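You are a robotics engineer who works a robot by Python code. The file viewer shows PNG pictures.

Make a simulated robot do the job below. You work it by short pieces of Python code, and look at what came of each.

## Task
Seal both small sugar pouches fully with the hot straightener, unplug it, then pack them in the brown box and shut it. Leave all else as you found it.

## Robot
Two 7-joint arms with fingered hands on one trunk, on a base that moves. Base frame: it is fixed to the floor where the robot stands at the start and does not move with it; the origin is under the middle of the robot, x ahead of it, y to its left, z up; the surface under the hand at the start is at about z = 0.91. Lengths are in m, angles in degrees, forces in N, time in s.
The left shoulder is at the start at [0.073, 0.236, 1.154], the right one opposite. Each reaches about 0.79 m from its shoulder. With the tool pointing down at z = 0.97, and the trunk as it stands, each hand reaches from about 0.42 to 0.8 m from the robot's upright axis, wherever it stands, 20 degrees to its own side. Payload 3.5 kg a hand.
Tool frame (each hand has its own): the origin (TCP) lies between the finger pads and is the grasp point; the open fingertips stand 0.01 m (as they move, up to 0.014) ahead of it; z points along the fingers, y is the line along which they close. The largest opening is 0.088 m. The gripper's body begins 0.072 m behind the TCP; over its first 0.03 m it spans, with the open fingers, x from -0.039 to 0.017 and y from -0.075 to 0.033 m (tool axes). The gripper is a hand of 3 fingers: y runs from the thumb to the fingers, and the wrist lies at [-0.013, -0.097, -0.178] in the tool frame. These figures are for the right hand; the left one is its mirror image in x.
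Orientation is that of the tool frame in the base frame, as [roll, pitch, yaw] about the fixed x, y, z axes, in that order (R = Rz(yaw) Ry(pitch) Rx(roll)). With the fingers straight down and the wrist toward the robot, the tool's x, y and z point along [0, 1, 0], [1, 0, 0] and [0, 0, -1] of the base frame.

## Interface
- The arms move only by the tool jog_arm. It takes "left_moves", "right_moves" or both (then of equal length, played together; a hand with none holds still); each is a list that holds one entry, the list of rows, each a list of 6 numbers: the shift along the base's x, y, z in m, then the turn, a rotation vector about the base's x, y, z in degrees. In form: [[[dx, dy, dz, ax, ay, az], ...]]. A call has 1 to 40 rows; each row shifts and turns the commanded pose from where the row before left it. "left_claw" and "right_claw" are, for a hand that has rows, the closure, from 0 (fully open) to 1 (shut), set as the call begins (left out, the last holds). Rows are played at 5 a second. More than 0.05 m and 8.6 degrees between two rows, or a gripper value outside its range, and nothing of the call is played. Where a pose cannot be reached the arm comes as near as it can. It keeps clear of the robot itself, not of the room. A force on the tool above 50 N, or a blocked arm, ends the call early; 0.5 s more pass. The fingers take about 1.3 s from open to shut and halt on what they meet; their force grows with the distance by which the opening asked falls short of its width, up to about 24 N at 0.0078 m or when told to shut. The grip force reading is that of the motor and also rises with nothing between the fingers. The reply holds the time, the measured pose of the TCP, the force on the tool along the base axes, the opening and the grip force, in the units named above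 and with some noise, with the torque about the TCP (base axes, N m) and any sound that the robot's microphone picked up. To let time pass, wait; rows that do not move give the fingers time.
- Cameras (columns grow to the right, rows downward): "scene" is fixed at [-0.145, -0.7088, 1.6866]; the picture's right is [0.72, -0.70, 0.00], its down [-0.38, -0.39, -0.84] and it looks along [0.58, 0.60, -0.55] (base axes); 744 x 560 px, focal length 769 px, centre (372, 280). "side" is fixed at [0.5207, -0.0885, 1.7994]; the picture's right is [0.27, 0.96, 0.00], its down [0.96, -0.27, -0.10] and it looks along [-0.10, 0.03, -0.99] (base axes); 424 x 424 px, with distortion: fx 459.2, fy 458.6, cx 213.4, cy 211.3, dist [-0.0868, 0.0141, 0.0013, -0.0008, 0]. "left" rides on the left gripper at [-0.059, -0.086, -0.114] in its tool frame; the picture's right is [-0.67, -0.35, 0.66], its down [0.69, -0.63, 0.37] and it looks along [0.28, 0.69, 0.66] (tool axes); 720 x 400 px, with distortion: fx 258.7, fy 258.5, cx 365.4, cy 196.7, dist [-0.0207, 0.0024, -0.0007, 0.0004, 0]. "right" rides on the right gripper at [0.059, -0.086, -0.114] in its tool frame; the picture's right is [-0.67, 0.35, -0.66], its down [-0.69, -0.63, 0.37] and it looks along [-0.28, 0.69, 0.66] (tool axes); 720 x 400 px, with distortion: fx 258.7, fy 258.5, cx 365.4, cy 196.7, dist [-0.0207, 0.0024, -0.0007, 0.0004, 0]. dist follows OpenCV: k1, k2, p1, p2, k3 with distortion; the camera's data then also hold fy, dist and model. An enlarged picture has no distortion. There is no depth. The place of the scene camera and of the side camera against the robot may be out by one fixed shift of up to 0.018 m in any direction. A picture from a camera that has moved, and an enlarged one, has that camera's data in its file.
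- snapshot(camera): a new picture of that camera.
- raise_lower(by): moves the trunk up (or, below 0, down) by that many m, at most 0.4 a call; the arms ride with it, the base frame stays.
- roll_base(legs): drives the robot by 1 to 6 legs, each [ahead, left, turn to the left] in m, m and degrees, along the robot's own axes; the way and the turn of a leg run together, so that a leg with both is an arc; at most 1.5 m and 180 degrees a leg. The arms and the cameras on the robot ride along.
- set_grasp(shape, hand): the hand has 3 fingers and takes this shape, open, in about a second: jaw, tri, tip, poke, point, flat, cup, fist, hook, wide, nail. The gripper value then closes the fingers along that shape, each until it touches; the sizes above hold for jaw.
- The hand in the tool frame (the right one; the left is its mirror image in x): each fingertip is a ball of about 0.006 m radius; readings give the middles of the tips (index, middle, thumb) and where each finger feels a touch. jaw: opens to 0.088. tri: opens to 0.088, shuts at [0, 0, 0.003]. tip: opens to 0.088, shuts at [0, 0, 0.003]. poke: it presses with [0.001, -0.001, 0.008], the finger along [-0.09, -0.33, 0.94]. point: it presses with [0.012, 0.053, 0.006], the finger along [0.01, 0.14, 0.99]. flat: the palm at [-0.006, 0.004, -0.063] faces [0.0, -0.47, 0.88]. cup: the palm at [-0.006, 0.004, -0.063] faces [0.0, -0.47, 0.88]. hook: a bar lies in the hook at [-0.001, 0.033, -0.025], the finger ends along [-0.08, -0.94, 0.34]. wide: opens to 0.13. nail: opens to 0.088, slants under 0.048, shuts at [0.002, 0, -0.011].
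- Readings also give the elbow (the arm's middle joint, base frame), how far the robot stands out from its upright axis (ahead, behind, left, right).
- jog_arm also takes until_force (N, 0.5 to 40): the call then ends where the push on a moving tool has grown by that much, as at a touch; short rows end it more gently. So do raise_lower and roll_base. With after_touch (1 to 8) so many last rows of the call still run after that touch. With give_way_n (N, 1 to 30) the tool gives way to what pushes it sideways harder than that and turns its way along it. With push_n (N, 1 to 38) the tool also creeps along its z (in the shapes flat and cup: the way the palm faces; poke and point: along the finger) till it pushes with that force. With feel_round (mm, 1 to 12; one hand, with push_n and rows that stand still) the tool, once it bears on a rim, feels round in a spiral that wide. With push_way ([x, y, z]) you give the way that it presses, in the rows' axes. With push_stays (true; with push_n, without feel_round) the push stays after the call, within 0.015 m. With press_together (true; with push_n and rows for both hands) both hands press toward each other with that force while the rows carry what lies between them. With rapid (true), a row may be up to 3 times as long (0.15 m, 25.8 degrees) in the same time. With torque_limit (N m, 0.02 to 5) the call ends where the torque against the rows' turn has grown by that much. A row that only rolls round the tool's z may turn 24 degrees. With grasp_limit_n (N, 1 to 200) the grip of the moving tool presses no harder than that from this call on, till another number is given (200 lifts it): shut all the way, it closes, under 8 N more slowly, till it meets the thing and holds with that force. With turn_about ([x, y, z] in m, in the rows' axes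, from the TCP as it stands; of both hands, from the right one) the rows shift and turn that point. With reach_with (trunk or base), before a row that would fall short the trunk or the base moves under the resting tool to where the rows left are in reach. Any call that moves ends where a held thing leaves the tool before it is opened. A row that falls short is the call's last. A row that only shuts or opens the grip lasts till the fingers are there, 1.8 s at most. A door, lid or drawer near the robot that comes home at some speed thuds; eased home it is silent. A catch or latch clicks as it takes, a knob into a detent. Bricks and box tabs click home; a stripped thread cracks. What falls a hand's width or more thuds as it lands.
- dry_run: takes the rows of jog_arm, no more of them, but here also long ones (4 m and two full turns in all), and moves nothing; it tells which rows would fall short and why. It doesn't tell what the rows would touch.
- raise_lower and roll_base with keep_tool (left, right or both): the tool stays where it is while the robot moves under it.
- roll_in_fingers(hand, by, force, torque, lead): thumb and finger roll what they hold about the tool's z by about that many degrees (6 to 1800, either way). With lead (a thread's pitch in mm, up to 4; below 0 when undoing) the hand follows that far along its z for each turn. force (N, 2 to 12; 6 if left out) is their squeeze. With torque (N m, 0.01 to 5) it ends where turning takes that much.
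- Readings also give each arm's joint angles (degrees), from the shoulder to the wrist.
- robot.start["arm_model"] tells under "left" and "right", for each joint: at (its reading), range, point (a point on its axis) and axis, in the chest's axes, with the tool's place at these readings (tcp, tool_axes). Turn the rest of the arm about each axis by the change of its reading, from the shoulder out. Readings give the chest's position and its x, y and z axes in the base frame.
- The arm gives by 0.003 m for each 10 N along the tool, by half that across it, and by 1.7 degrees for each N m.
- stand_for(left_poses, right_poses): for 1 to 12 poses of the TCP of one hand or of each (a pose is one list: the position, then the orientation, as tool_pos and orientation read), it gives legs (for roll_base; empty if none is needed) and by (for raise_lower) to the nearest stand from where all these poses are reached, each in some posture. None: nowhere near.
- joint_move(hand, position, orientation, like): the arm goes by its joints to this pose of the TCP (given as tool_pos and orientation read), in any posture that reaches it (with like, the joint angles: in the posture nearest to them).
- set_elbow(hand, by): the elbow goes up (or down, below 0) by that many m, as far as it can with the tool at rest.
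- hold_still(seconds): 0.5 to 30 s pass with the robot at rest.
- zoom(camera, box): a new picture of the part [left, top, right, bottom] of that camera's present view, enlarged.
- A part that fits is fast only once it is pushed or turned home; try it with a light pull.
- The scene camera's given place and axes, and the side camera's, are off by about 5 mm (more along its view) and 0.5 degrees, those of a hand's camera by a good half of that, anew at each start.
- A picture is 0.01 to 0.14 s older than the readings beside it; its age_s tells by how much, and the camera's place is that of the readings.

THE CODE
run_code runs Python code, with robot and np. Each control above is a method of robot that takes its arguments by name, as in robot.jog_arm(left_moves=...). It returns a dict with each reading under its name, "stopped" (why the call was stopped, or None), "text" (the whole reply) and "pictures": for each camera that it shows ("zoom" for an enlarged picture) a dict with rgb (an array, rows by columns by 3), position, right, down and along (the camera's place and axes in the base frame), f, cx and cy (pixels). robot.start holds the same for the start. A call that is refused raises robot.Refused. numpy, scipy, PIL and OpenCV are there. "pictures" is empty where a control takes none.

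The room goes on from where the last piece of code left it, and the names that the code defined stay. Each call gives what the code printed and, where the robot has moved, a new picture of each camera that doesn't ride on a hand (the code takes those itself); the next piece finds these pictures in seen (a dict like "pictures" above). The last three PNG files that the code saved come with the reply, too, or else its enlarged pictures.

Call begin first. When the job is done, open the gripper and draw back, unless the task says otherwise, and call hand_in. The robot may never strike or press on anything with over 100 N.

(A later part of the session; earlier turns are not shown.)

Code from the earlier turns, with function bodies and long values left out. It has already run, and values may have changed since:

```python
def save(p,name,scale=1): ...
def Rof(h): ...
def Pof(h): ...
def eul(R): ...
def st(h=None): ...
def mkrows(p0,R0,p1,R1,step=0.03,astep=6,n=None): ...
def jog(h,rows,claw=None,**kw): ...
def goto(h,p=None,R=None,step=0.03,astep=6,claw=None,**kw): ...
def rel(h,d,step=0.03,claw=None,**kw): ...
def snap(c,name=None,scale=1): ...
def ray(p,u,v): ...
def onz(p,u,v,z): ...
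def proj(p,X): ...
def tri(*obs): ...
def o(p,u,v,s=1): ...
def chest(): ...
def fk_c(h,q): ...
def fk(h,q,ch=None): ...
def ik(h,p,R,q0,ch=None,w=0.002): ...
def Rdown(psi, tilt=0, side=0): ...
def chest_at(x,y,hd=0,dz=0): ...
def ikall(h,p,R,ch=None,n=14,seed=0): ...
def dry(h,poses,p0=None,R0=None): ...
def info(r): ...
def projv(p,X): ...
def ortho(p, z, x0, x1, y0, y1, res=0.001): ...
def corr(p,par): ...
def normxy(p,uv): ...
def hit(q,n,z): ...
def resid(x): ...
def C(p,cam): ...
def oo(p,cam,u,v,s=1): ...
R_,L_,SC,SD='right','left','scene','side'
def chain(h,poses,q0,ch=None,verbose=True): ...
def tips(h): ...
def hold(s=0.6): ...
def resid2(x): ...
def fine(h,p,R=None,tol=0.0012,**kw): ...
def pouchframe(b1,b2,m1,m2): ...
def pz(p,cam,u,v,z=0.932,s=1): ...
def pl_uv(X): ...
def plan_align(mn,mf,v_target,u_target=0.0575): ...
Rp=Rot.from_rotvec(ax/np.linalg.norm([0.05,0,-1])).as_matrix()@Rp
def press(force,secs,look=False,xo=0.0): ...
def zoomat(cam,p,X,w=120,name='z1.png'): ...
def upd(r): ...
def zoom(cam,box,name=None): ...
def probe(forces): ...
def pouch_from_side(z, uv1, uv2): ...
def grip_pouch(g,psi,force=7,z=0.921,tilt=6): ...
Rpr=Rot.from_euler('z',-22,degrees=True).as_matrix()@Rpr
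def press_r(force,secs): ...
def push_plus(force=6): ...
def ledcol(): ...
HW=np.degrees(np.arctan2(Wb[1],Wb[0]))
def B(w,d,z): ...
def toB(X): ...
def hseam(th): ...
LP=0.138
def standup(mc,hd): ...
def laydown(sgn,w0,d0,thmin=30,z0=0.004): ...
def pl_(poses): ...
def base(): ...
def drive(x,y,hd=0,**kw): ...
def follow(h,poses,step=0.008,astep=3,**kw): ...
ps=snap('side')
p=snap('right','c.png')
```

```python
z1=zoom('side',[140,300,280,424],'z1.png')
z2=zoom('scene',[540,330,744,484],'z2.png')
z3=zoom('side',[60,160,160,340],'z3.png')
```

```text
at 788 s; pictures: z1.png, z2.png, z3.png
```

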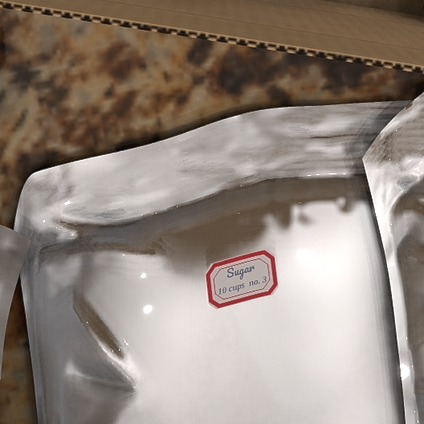

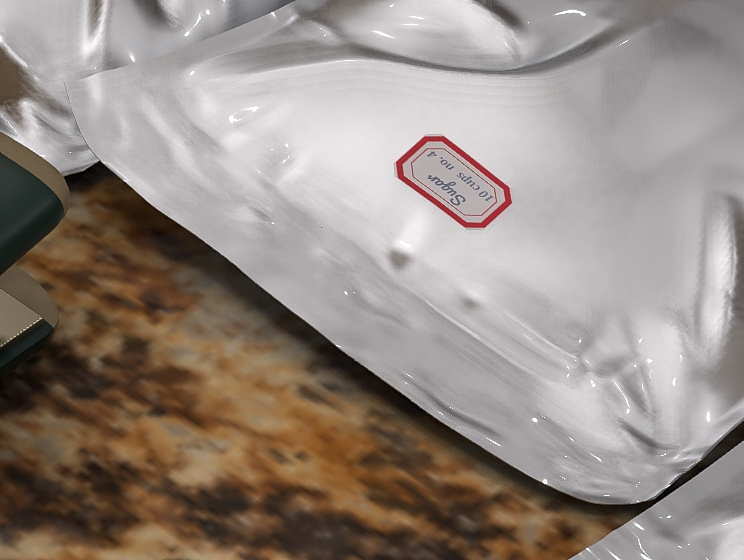

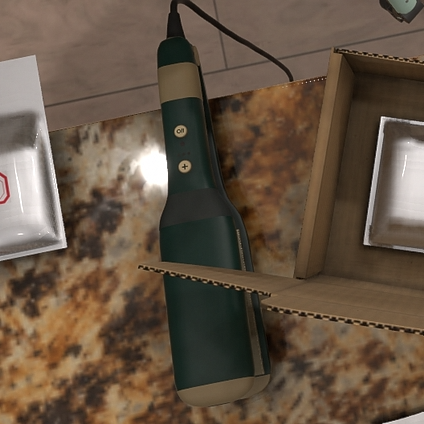

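```python
drive(-0.30,0.164,0); drive(-0.45,-0.20,0)
mc1=np.array([(0.2767+0.2828)/2,(-0.4845-0.3841)/2,0.932])
SU=standup(mc1,176.5)
for p_,R_x in SU: print(np.round(p_,3),np.round(eul(R_x),1))
st('right')
off=np.array([-0.2-0.04,0,0])
dry('right',[(p_+off,R_x) for p_,R_x in SU[::-1]])
```

```text
base [-0.3061, 0.1626, -0.3]
base [-0.4493, -0.1998, -0.4]
[ 0.302 -0.436  0.932] [90.   0.  86.5]
[ 0.304 -0.436  0.953] [100.    0.   86.5]
[ 0.31  -0.436  0.972] [110.   -0.   86.5]
[ 0.32  -0.437  0.989] [120.    0.   86.5]
[ 0.334 -0.438  1.005] [130.    0.   86.5]
[ 0.351 -0.439  1.019] [140.   -0.   86.5]
[ 0.371 -0.44   1.033] [150.   -0.   86.5]
[ 0.392 -0.441  1.043] [160.    0.   86.5]
[ 0.416 -0.443  1.049] [170.    0.   86.5]
[ 0.439 -0.444  1.051] [180.    0.   86.5]
right pos [-0.0346, -0.4563, 1.1501] ori [179.8, 0.1, 124.4] F [-0.1, -0.2, 0.1] T [-0.01, 0.0, -0.02] gap 0.0416 gf 0.0 j [72.3, 97.8, -31.2, 122.8, 131.9, -84.8, 41.6] elb [-0.2994, -0.7161, 1.2305]
t 793.2 stopped None
12 every row is in reach
right fingertips at the last pose, as now bent (base frame): [[0.066, -0.431, 0.96], [0.064, -0.446, 0.96], [0.064, -0.438, 0.903]]
at 793 s; pictures: scene, side
```

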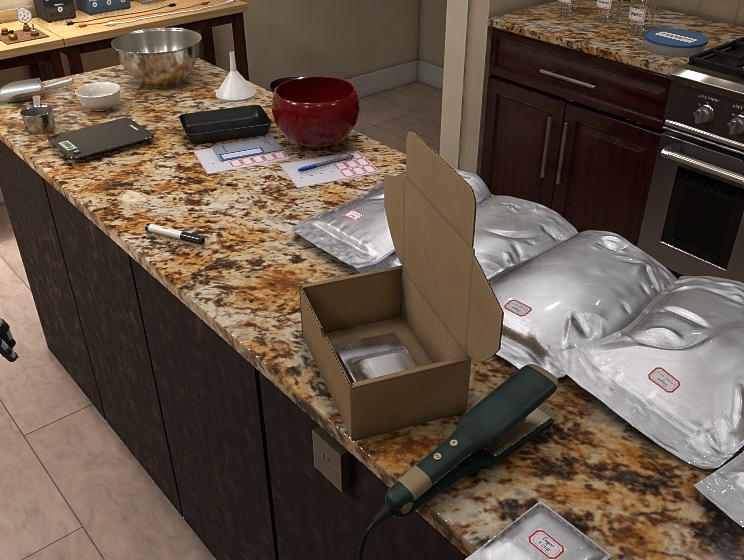

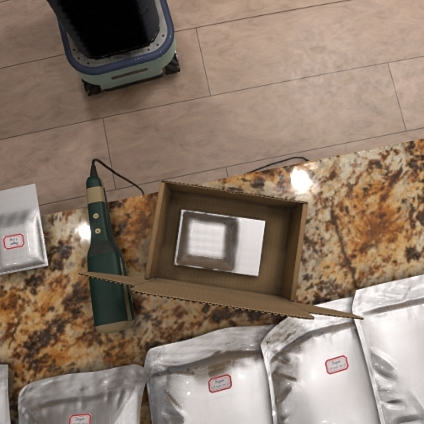

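```python
r=follow('right',[(p_+off,R_x) for p_,R_x in SU[::-1]],step=0.03,astep=7); st('right')
drive(-0.25,-0.20,0); st('right')
p=snap('right','c.png')
```

```text
right pos [0.0588, -0.4357, 0.9324] ori [89.8, 0.2, 86.7] F [0.1, 0.8, 0.5] T [0.02, -0.04, 0.01] gap 0.0417 gf 0.0 j [29.8, 52.0, -62.9, 104.1, -60.7, -98.7, 153.7] elb [-0.2717, -0.6505, 0.9601]
t 799.1 stopped None
base [-0.2524, -0.2012, -0.1]
right pos [0.2594, -0.4335, 0.932] ori [89.9, 0.2, 86.9] F [0.3, -0.1, -0.2] T [0.0, 0.01, -0.03] gap 0.0417 gf 0.0 j [29.7, 52.0, -62.8, 104.3, -60.6, -98.7, 153.5] elb [-0.0699, -0.6525, 0.9557]
t 801.3 stopped None
at 801 s; pictures: scene, side, c.png
```

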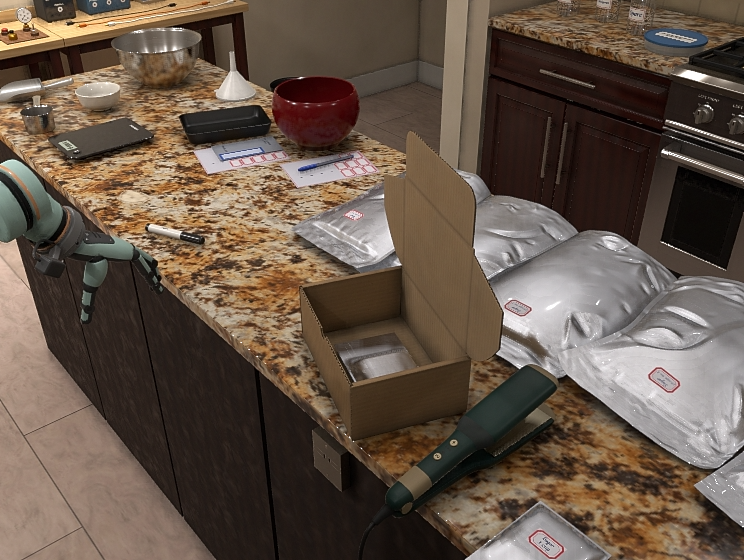

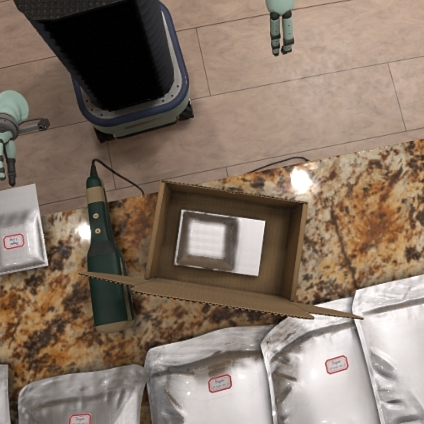

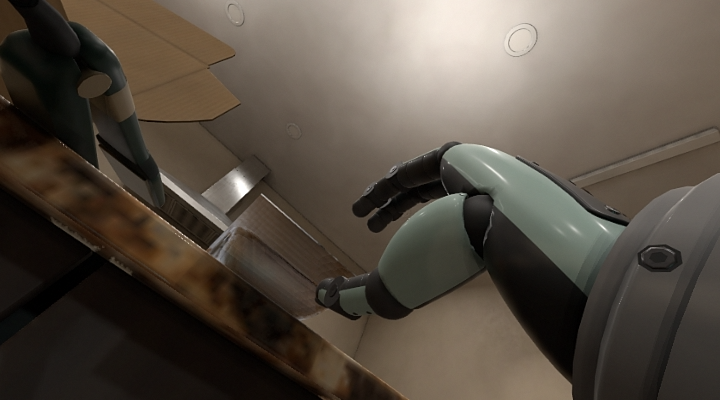

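```python
z=zoom('right',[200,180,390,330],'z1.png')
print(proj(p,np.array([0.2767,-0.4845,0.932])),proj(p,np.array([0.2828,-0.3841,0.932])))
```

```text
[386.1242 295.7658] [274.794  196.5373]
at 801 s; pictures: z1.png
```

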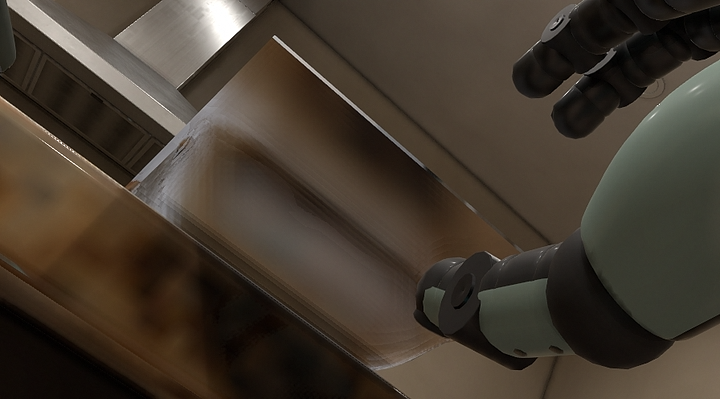

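```python
print(pz(z,R_,276,37,0.932,1))
pc=C(p,R_); print(proj(pc,np.array([0.2828,-0.3841,0.932])))
r=follow('right',SU[:1],until_force=3); st('right')
p=snap('right','c.png'); zoom('side',[0,140,120,260],'b.png')
```

```text
[ 0.2876 -0.3812  0.932 ]
[269.9992 195.2052]
right pos [0.3023, -0.435, 0.9318] ori [89.8, 0.3, 86.2] F [0.0, 0.2, 0.6] T [-0.01, -0.02, -0.01] gap 0.0417 gf 0.0 j [34.1, 49.0, -61.3, 96.1, -60.4, -94.5, 155.2] elb [-0.0511, -0.6343, 0.9578]
t 803.9 stopped None
at 804 s; pictures: scene, side, c.png, b.png
```

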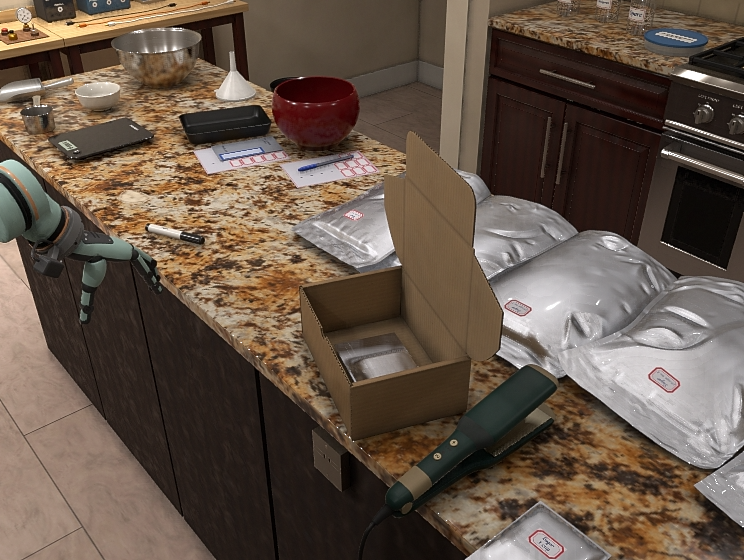

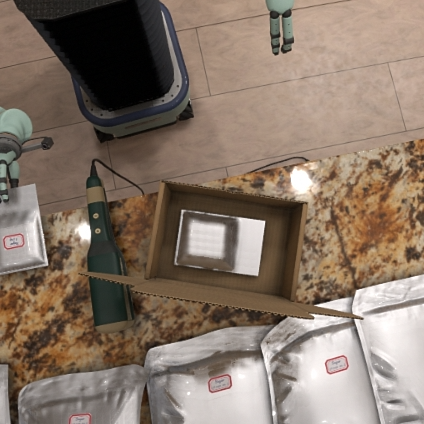

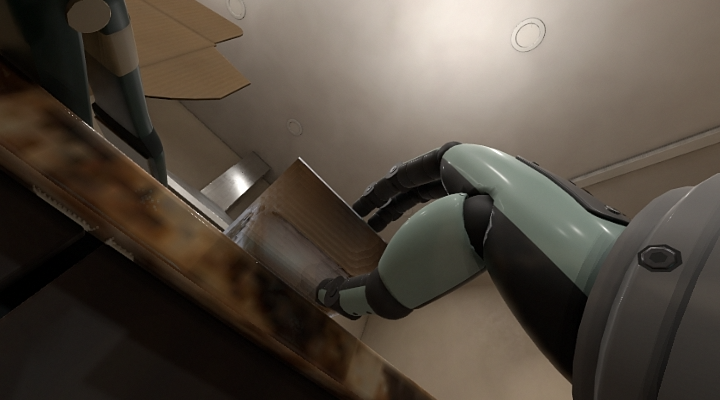

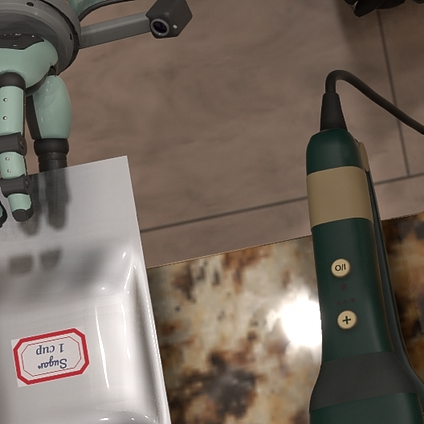

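```python
r=jog('right',[[0,0,0,0,0,0]]*5,claw=1.0,grasp_limit_n=200); st('right')
r=follow('right',SU[1:5]); hold(0.5); st('right')
p=snap('right','c.png')
```

```text
right pos [0.3023, -0.4349, 0.9321] ori [89.8, 0.2, 86.3] F [0.1, -0.3, 0.7] T [0.05, -0.05, 0.02] gap 0.0 gf 24.1 j [34.1, 48.9, -61.3, 96.1, -60.4, -94.5, 155.3] elb [-0.0512, -0.6338, 0.9557]
t 806.4 stopped None
right pos [0.335, -0.4379, 1.0043] ori [130.1, 0.1, 86.4] F [0.2, -0.9, -0.3] T [0.02, 0.02, 0.01] gap 0.0 gf 23.8 j [49.1, 66.7, -51.6, 123.1, 6.3, -78.9, 112.9] elb [-0.0192, -0.6796, 1.0674]
t 810.5 stopped None
at 810 s; pictures: scene, side, c.png
```

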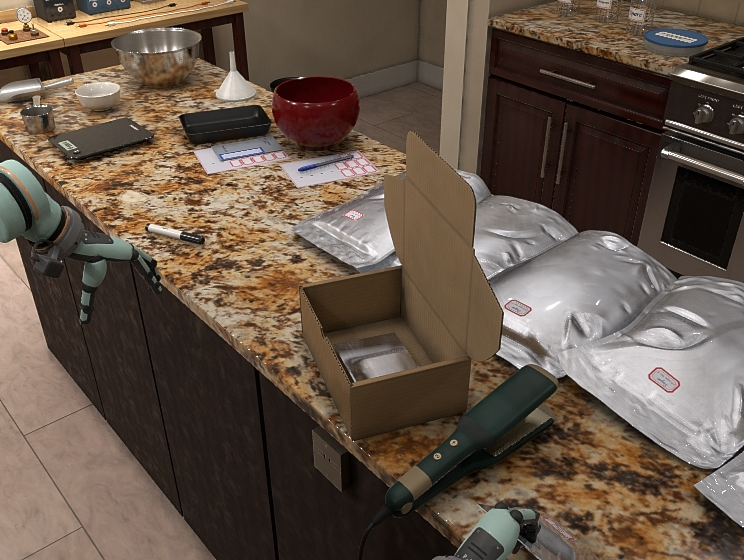

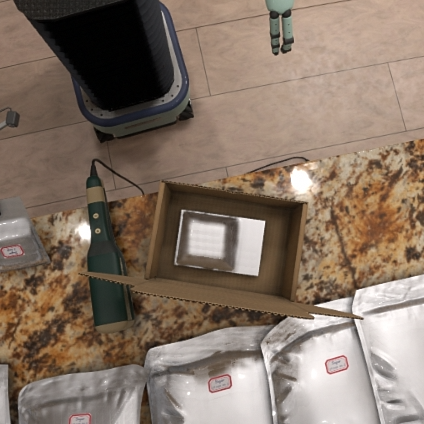

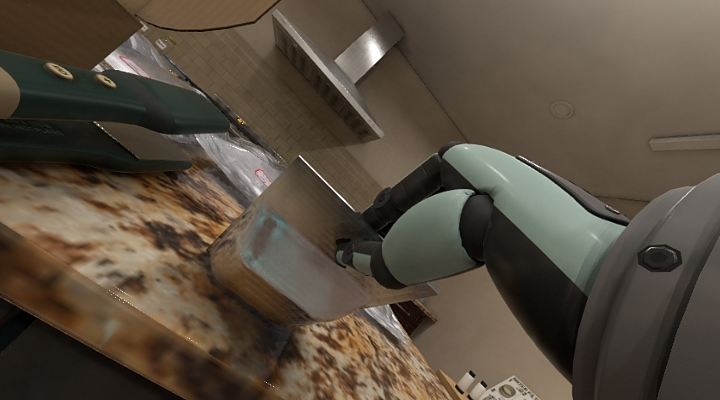

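```python
r=follow('right',SU[5:]); 
r=follow('right',[(np.array([0.43,-0.444,1.11]),SU[-1][1]),(np.array([0.395,-0.444,1.20]),SU[-1][1])],step=0.012); hold(0.6); st('right')
p=snap('right','c.png')
```

```text
right pos [0.3953, -0.4423, 1.1998] ori [-179.9, 0.1, 86.3] F [-0.5, -0.4, -2.8] T [-0.06, -0.04, 0.01] gap 0.0 gf 24.0 j [102.0, 56.2, -52.8, 68.0, 104.7, -108.1, 69.7] elb [0.0758, -0.5785, 1.2437]
t 818.7 stopped None
at 819 s; pictures: scene, side, c.png
```

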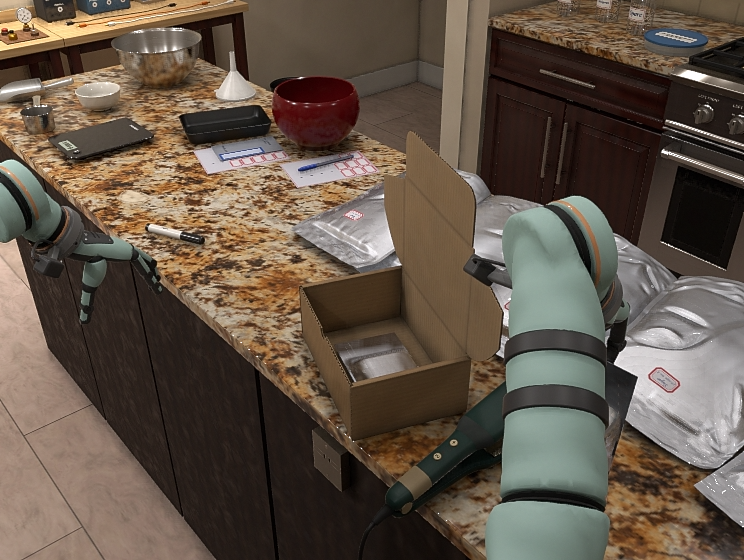

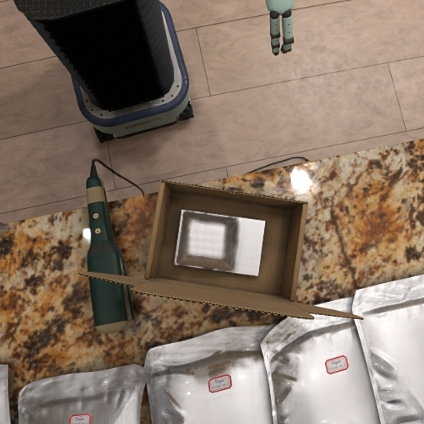

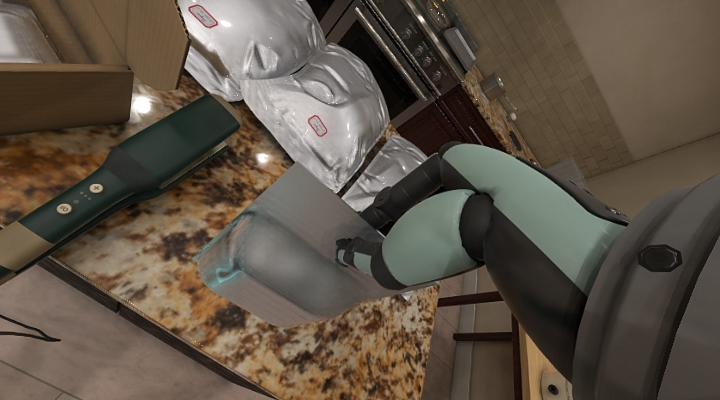

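```python
drive(-0.08,-0.20,0,keep_tool='right'); st()
drive(-0.075,0.164,0); st()
p=snap('right','c.png')
```

```text
base [-0.0789, -0.1932, 0.0]
left pos [0.35, 0.1029, 1.1162] ori [179.9, 0.0, 89.8] F [-0.3, 0.6, 0.1] T [0.02, 0.03, 0.04] gap 0.0833 gf 0.0 j [82.5, 103.2, -49.5, 129.7, 113.3, -87.5, 79.0] elb [0.0522, 0.3184, 1.2512]
right pos [0.3932, -0.4426, 1.2006] ori [-179.9, 0.1, 86.3] F [0.5, -0.3, -2.5] T [0.0, -0.03, 0.03] gap 0.0 gf 23.7 j [102.5, 82.9, -53.7, 113.7, 124.8, -114.1, 96.5] elb [0.146, -0.6715, 1.2669]
t 823.4 stopped None
base [-0.078, 0.153, -0.2]
left pos [0.3548, 0.4559, 1.1144] ori [179.9, 0.0, 89.7] F [0.3, -1.0, 0.8] T [0.0, -0.01, -0.03] gap 0.0833 gf 0.1 j [82.5, 103.1, -49.5, 129.7, 113.3, -87.4, 79.0] elb [0.0561, 0.6715, 1.2496]
right pos [0.3972, -0.0889, 1.2012] ori [-179.9, 0.2, 86.2] F [-0.1, 0.6, -2.0] T [-0.04, -0.02, -0.01] gap 0.0 gf 23.9 j [102.5, 82.8, -53.7, 113.6, 124.8, -114.1, 96.5] elb [0.1503, -0.3188, 1.2678]
t 826.2 stopped None
at 826 s; pictures: scene, side, c.png
```

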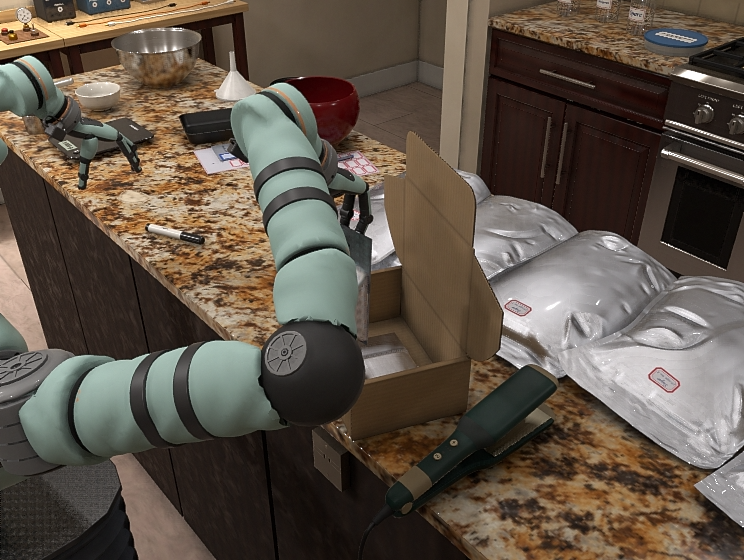

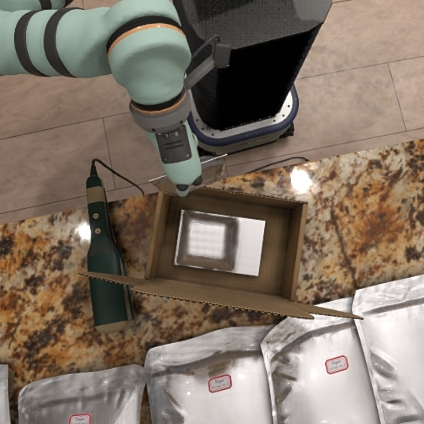

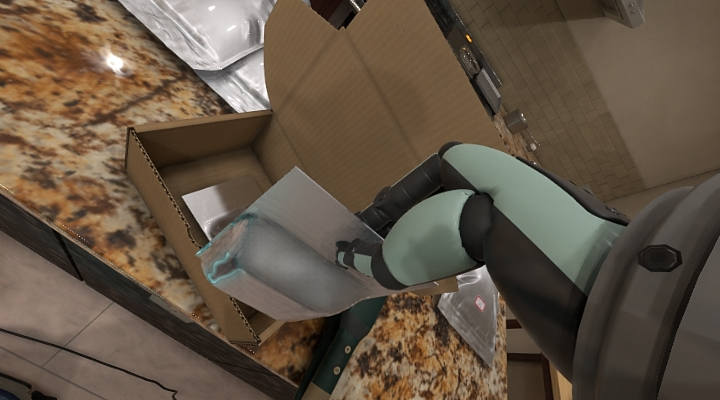

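```python
r=goto('right',B(-0.04,-0.03,0.285),Rdown(HW),step=0.012,astep=4)
r=goto('right',B(-0.04,0.003,0.215),Rdown(HW),step=0.012,astep=4); hold(0.6); st('right')
print([round(float(hseam(t)),4) for t in range(0,91,10)])
W0={90:-0.04,80:-0.045,70:-0.05,60:-0.057,50:-0.065,40:-0.073,30:-0.082}
LD1=[(B(W0[t]+LP*np.cos(np.radians(t)),0.003,0.046+hseam(t)+LP*np.sin(np.radians(t))),Rdown(HW,-(90-t))) for t in range(90,29,-10)]
dry('right',LD1)
p=snap('right','c.png'); zoom('side',[130,160,330,360],'b.png')
```

```text
right pos [0.4792, -0.0943, 1.1261] ori [-179.9, 0.1, 155.9] F [-0.9, 0.3, -1.7] T [0.0, 0.02, 0.02] gap 0.0 gf 23.7 j [78.7, 65.0, -34.2, 80.2, 138.4, -106.5, 3.2] elb [0.2142, -0.2899, 1.1658]
t 832.7 stopped None
[0.0215, 0.0168, 0.0117, 0.0061, 0.0028, 0.0001, 0.0, 0.0, 0.0, 0.0]
7 every row is in reach
right fingertips at the last pose, as now bent (base frame): [[0.505, -0.024, 1.03], [0.52, -0.03, 1.028], [0.509, -0.029, 1.036]]
at 833 s; pictures: scene, side, c.png, b.png
```

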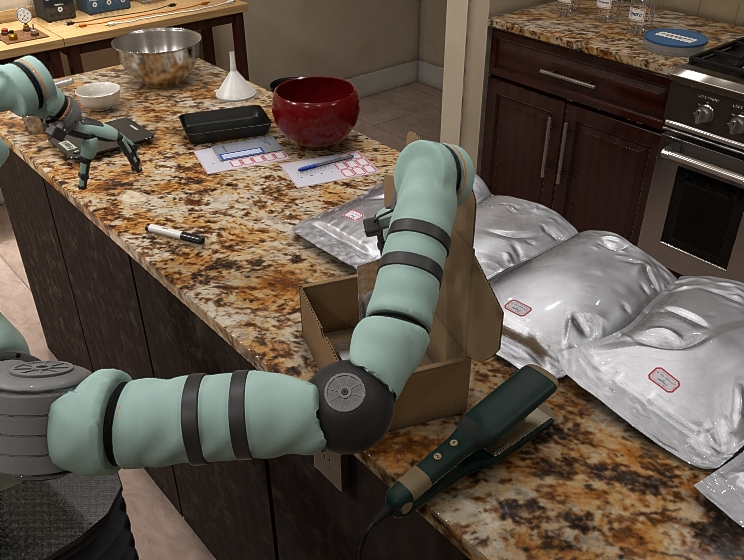

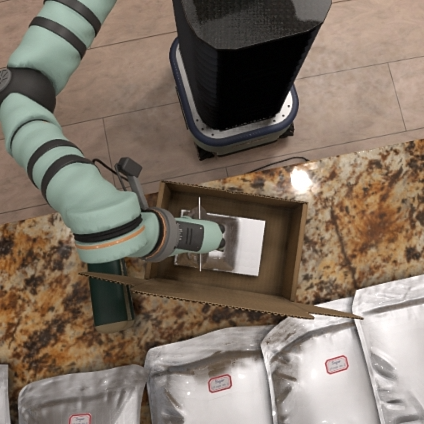

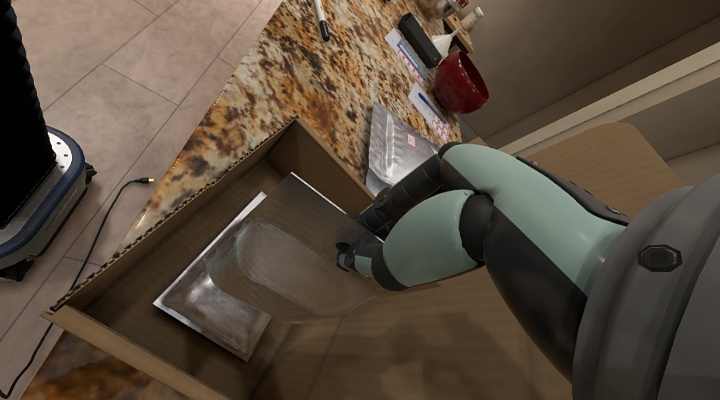

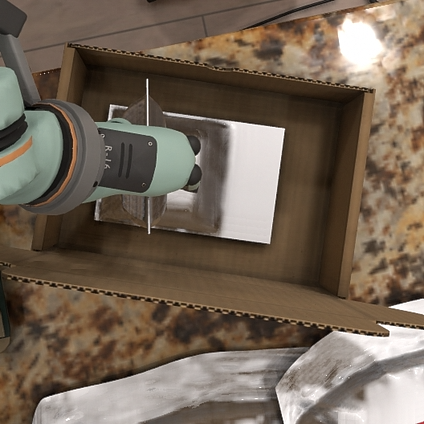

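```python
r=follow('right',LD1[:1],until_force=5); hold(0.5); st('right')
r=follow('right',LD1[1:5]); hold(0.5); st('right')
p=snap('right','c.png'); zoom('side',[130,160,330,360],'b.png')
```

```text
right pos [0.4784, -0.0942, 1.0924] ori [-179.9, 0.2, 155.8] F [0.3, -0.3, -2.3] T [0.0, -0.01, 0.03] gap 0.0 gf 23.4 j [73.7, 65.0, -33.2, 83.3, 135.1, -102.6, 0.9] elb [0.2087, -0.2972, 1.149]
t 835.3 stopped None
right pos [0.5045, -0.0345, 1.0646] ori [-140.3, 0.2, 155.5] F [0.1, 0.6, -0.6] T [0.01, -0.01, -0.01] gap 0.0 gf 23.9 j [99.2, 40.5, -64.3, 56.7, 137.3, -132.2, 20.2] elb [0.287, -0.1549, 1.2052]
t 839.5 stopped None
at 839 s; pictures: scene, side, c.png, b.png
```

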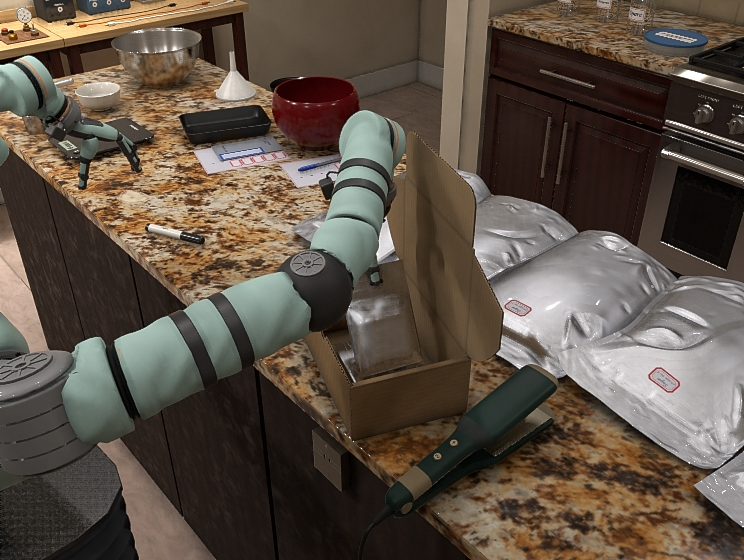

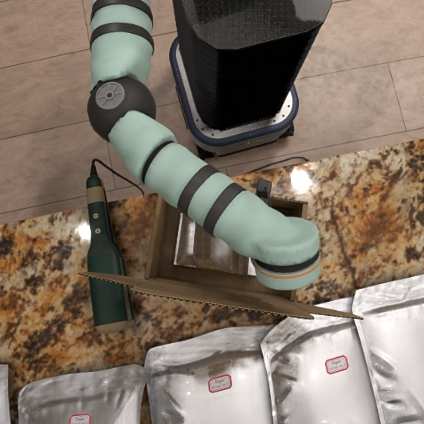

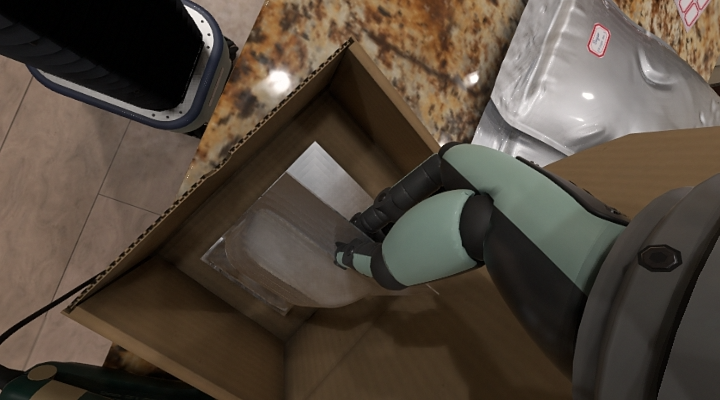

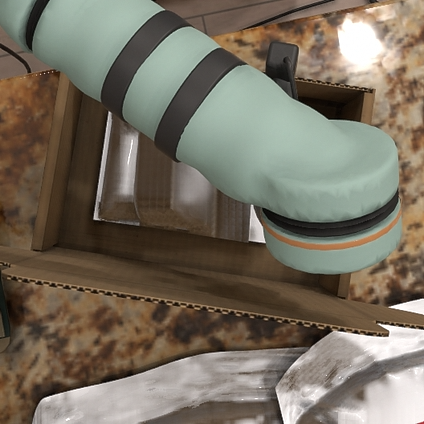

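```python
r=follow('right',LD1[5:]); hold(0.5); st('right')
p=snap('right','c.png'); zoom('side',[130,160,330,360],'b.png'); zoom('scene',[290,240,490,420],'a.png')
```

```text
right pos [0.5122, -0.0227, 1.0312] ori [-119.9, -0.3, 155.9] F [-0.6, 0.3, -1.7] T [0.02, -0.02, -0.02] gap 0.0 gf 24.2 j [103.0, 18.7, -74.4, 24.7, 135.9, -145.2, 15.7] elb [0.296, -0.0359, 1.185]
t 842.1 stopped None
at 842 s; pictures: scene, side, c.png, b.png, a.png
```

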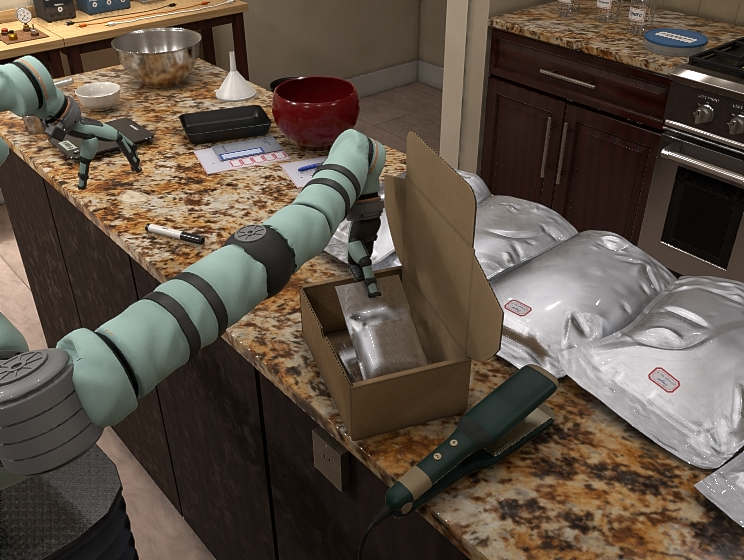

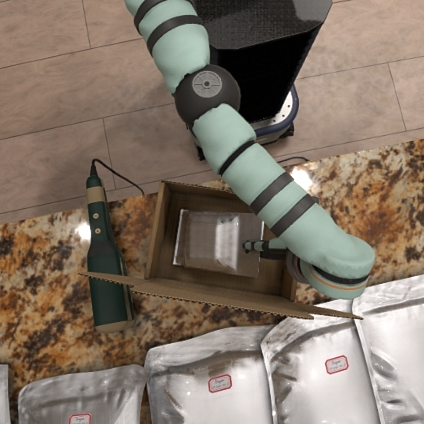

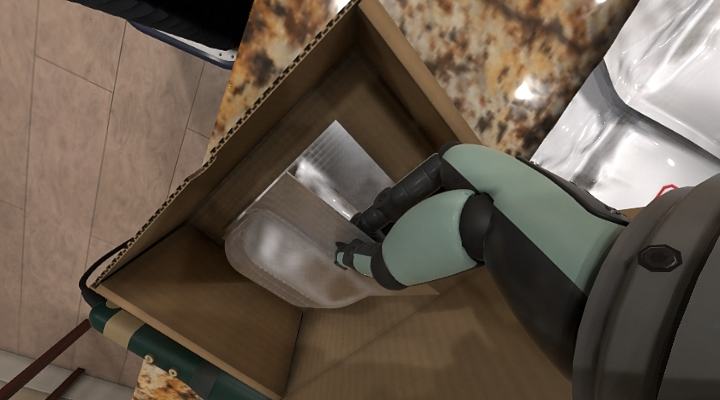

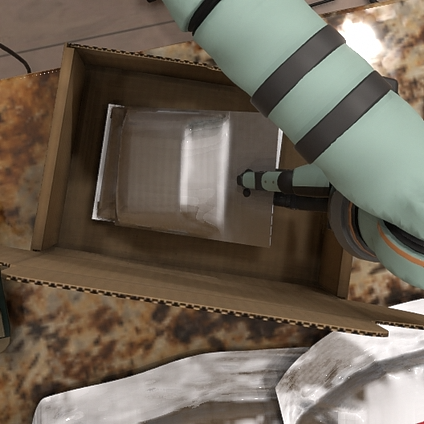

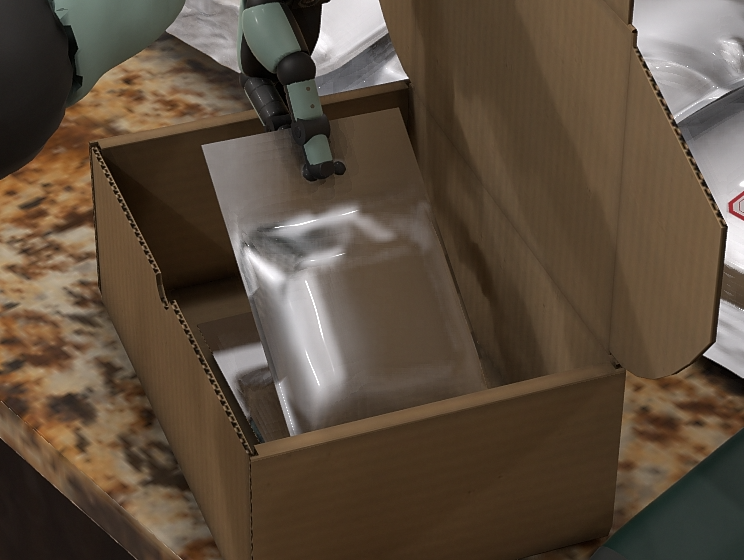

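```python
r=jog('right',[[0,0,0,0,0,0]]*3,claw=0.72)
r=follow('right',[(B(0.038,0.003,0.108),Rdown(HW,-45)),(B(0.046,0.003,0.09),Rdown(HW,-28))],until_force=6); hold(0.5); st('right')
zoom('side',[130,160,330,360],'a.png')
r=follow('right',[(B(0.066,0.003,0.084),Rdown(HW,-10))],until_force=5); hold(0.5); st('right')
p=snap('right','c.png'); zoom('side',[130,160,330,360],'b.png')
```

```text
right pos [0.5129, -0.0184, 0.9999] ori [-152.0, 0.0, 155.7] F [0.1, 0.1, 0.5] T [0.0, 0.01, -0.03] gap 0.0263 gf 0.1 j [87.7, 42.5, -56.7, 64.9, 123.9, -113.7, 11.3] elb [0.284, -0.1795, 1.1519]
t 847.3 stopped None
right pos [0.5215, 0.0018, 0.9908] ori [-169.9, 0.0, 155.8] F [-0.4, 0.1, 0.1] T [0.02, -0.01, -0.03] gap 0.0263 gf 0.1 j [78.6, 45.9, -46.4, 72.7, 117.6, -97.3, 2.9] elb [0.2665, -0.2115, 1.1205]
t 849.7 stopped None
at 850 s; pictures: scene, side, a.png, c.png, b.png
```

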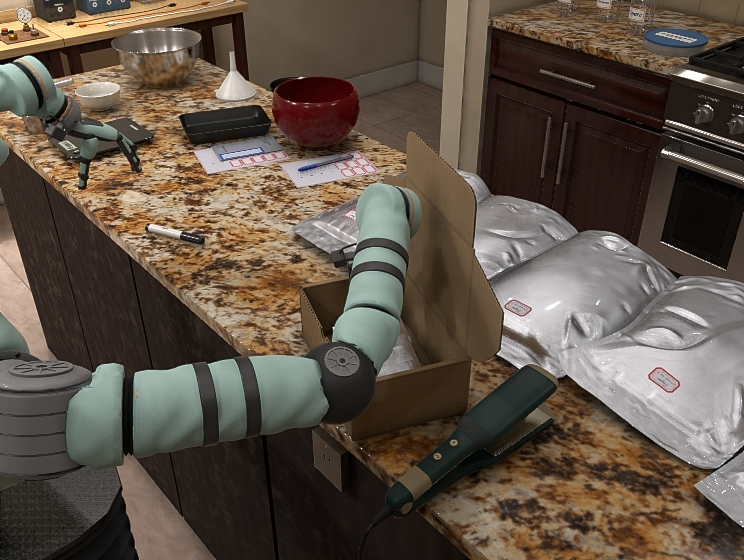

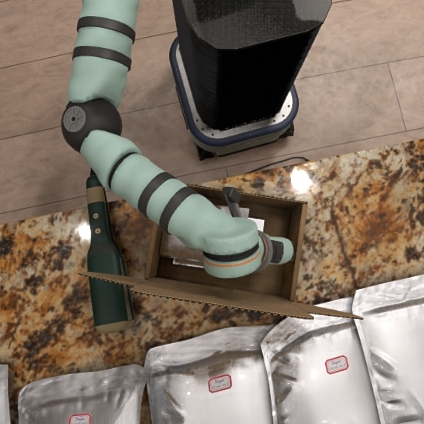

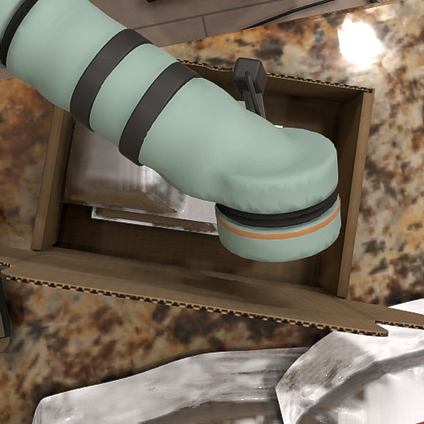

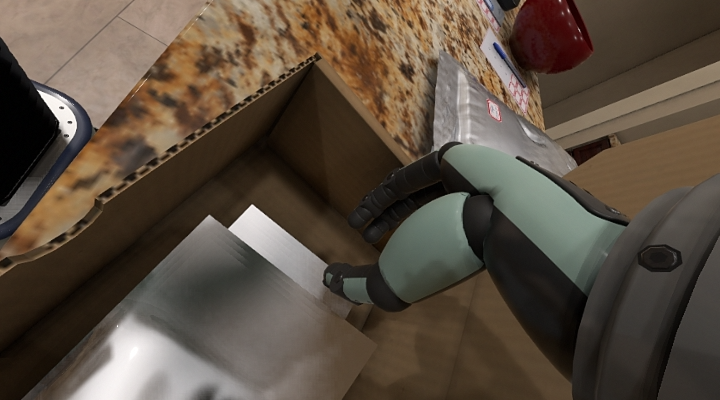

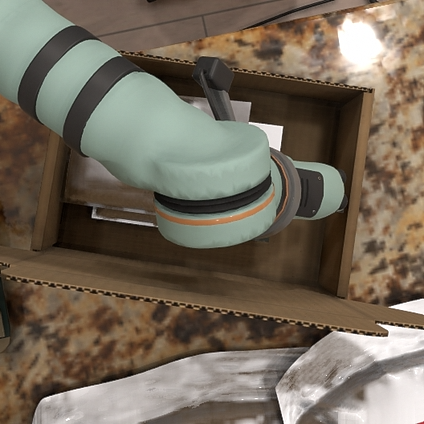

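```python
r=follow('right',[(B(0.06,0.0,0.13),Rdown(HW,-5)),(B(0.03,-0.02,0.20),Rdown(HW,0))],step=0.02); 
p1=snap('right','a.png')
r=goto('right',B(-0.10,-0.12,0.24),Rdown(35,0),claw=0.5); st('right')
ps=snap('side'); zs=zoom('side',[130,160,330,360],'b.png'); zc=zoom('scene',[290,240,490,420],'c.png')
```

```text
right pos [0.3405, -0.0963, 1.1482] ori [179.7, 0.1, 124.5] F [-0.6, 0.0, 0.4] T [-0.02, -0.02, 0.01] gap 0.0429 gf 0.1 j [71.5, 95.9, -29.9, 123.0, 130.7, -86.3, 43.7] elb [0.0839, -0.3634, 1.2259]
t 853.2 stopped None
at 853 s; pictures: scene, side, a.png, b.png, c.png
```

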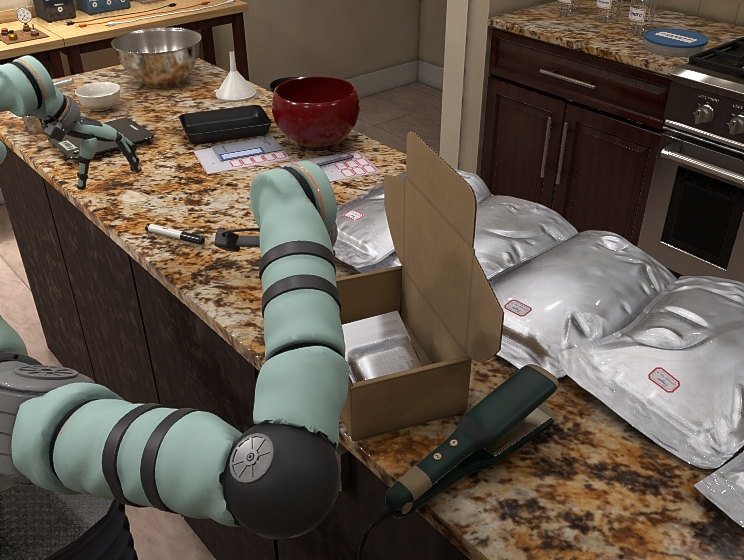

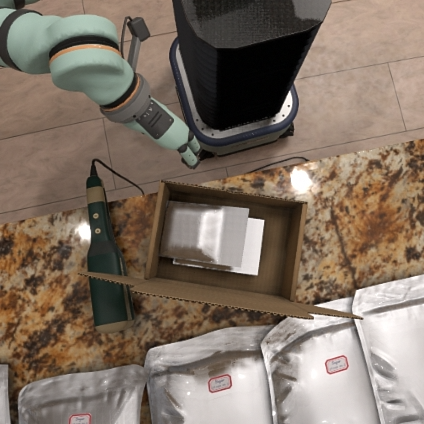

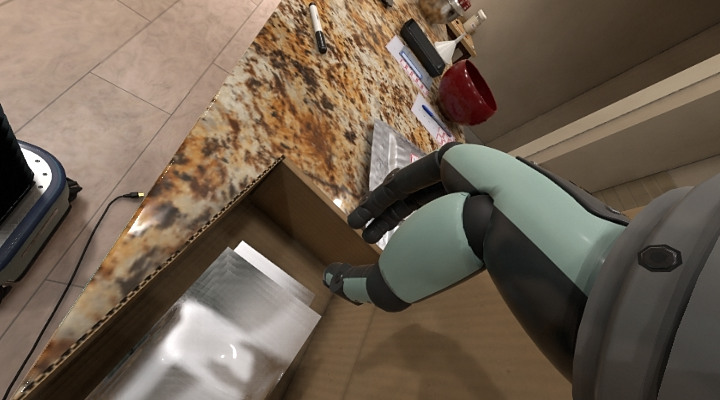

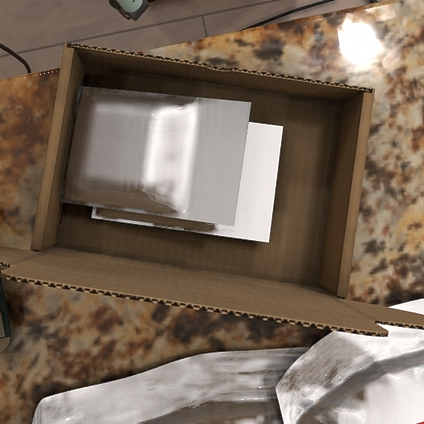

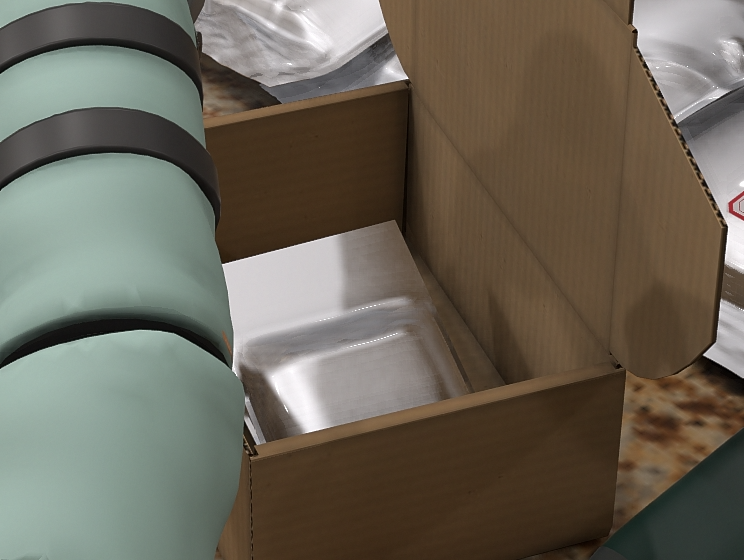

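```python
X=tri(oo(zs,SD,234,225,1),oo(zc,SC,395,220,1)); print(X)
try: print(toB(X))
except Exception as e: print(e)
for u,v in [(252,102),(234,225),(80,86),(63,203)]:
    print([np.round(toB(pz(zs,SD,u,v,z_,1)),4) for z_ in (0.96,0.98,1.0)])
print(Rpr, eul(Rpr), eul(Rp))
```

```text
(array([ 0.543 , -0.0461,  0.9954]), [0.0005, 0.0005])
setting an array element with a sequence. The requested array has an inhomogeneous shape after 1 dimensions. The detected shape was (2,) + inhomogeneous part.
[array([ 0.0331, -0.0669,  0.05  ]), array([ 0.0318, -0.0645,  0.07  ]), array([ 0.0305, -0.0621,  0.09  ])]
[array([0.0329, 0.0416, 0.05  ]), array([0.0316, 0.0414, 0.07  ]), array([0.0303, 0.0412, 0.09  ])]
[array([-0.1185, -0.0582,  0.05  ]), array([-0.1161, -0.056 ,  0.07  ]), array([-0.1138, -0.0538,  0.09  ])]
[array([-0.1167,  0.0451,  0.05  ]), array([-0.1144,  0.0448,  0.07  ]), array([-0.1121,  0.0445,  0.09  ])]
[[-0.8979  0.4229  0.1218]
 [ 0.4368  0.8226  0.3639]
 [ 0.0537  0.38   -0.9234]] [157.6316  -3.0787 154.0588] [157.7898   4.9496  85.7432]
at 853 s; pictures: none, as the robot has not moved
```

```python
r=goto('right',B(-0.055,-0.01,0.16),Rdown(HW),claw=0.97)
r=goto('right',B(-0.055,-0.01,0.112),step=0.015); hold(0.5); st('right')
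r=rel('right',[0,0,-0.03],step=0.003,until_force=3); hold(0.5); st('right'); print(toB(Pof('right')))
p=snap('right','c.png'); zs=zoom('side',[130,160,330,360],'b.png'); zc=zoom('scene',[290,240,490,420],'a.png')
```

```text
right pos [0.4604, -0.1025, 1.0212] ori [-179.9, -0.1, 156.1] F [-0.4, 0.6, -0.1] T [0.01, 0.0, 0.01] gap 0.0046 gf 0.0 j [62.3, 67.8, -33.2, 91.1, 129.5, -91.5, -5.8] elb [0.1849, -0.3179, 1.1156]
t 856.7 stopped None
STOPPED: stopped in row 10 (right hand): the force on the tool changed by as much as was asked; the commanded pose now lies on the row's line, as far along as the tool got
right pos [0.4593, -0.1006, 0.9982] ori [-179.9, -0.1, 156.1] F [0.2, -0.6, -0.1] T [0.01, 0.0, 0.0] gap 0.0043 gf 0.0 j [59.4, 66.8, -33.0, 91.7, 126.8, -89.0, -7.7] elb [0.1816, -0.3153, 1.1071]
t 859.8 stopped None
[-0.0536 -0.0123  0.0882]
at 860 s; pictures: scene, side, c.png, b.png, a.png
```

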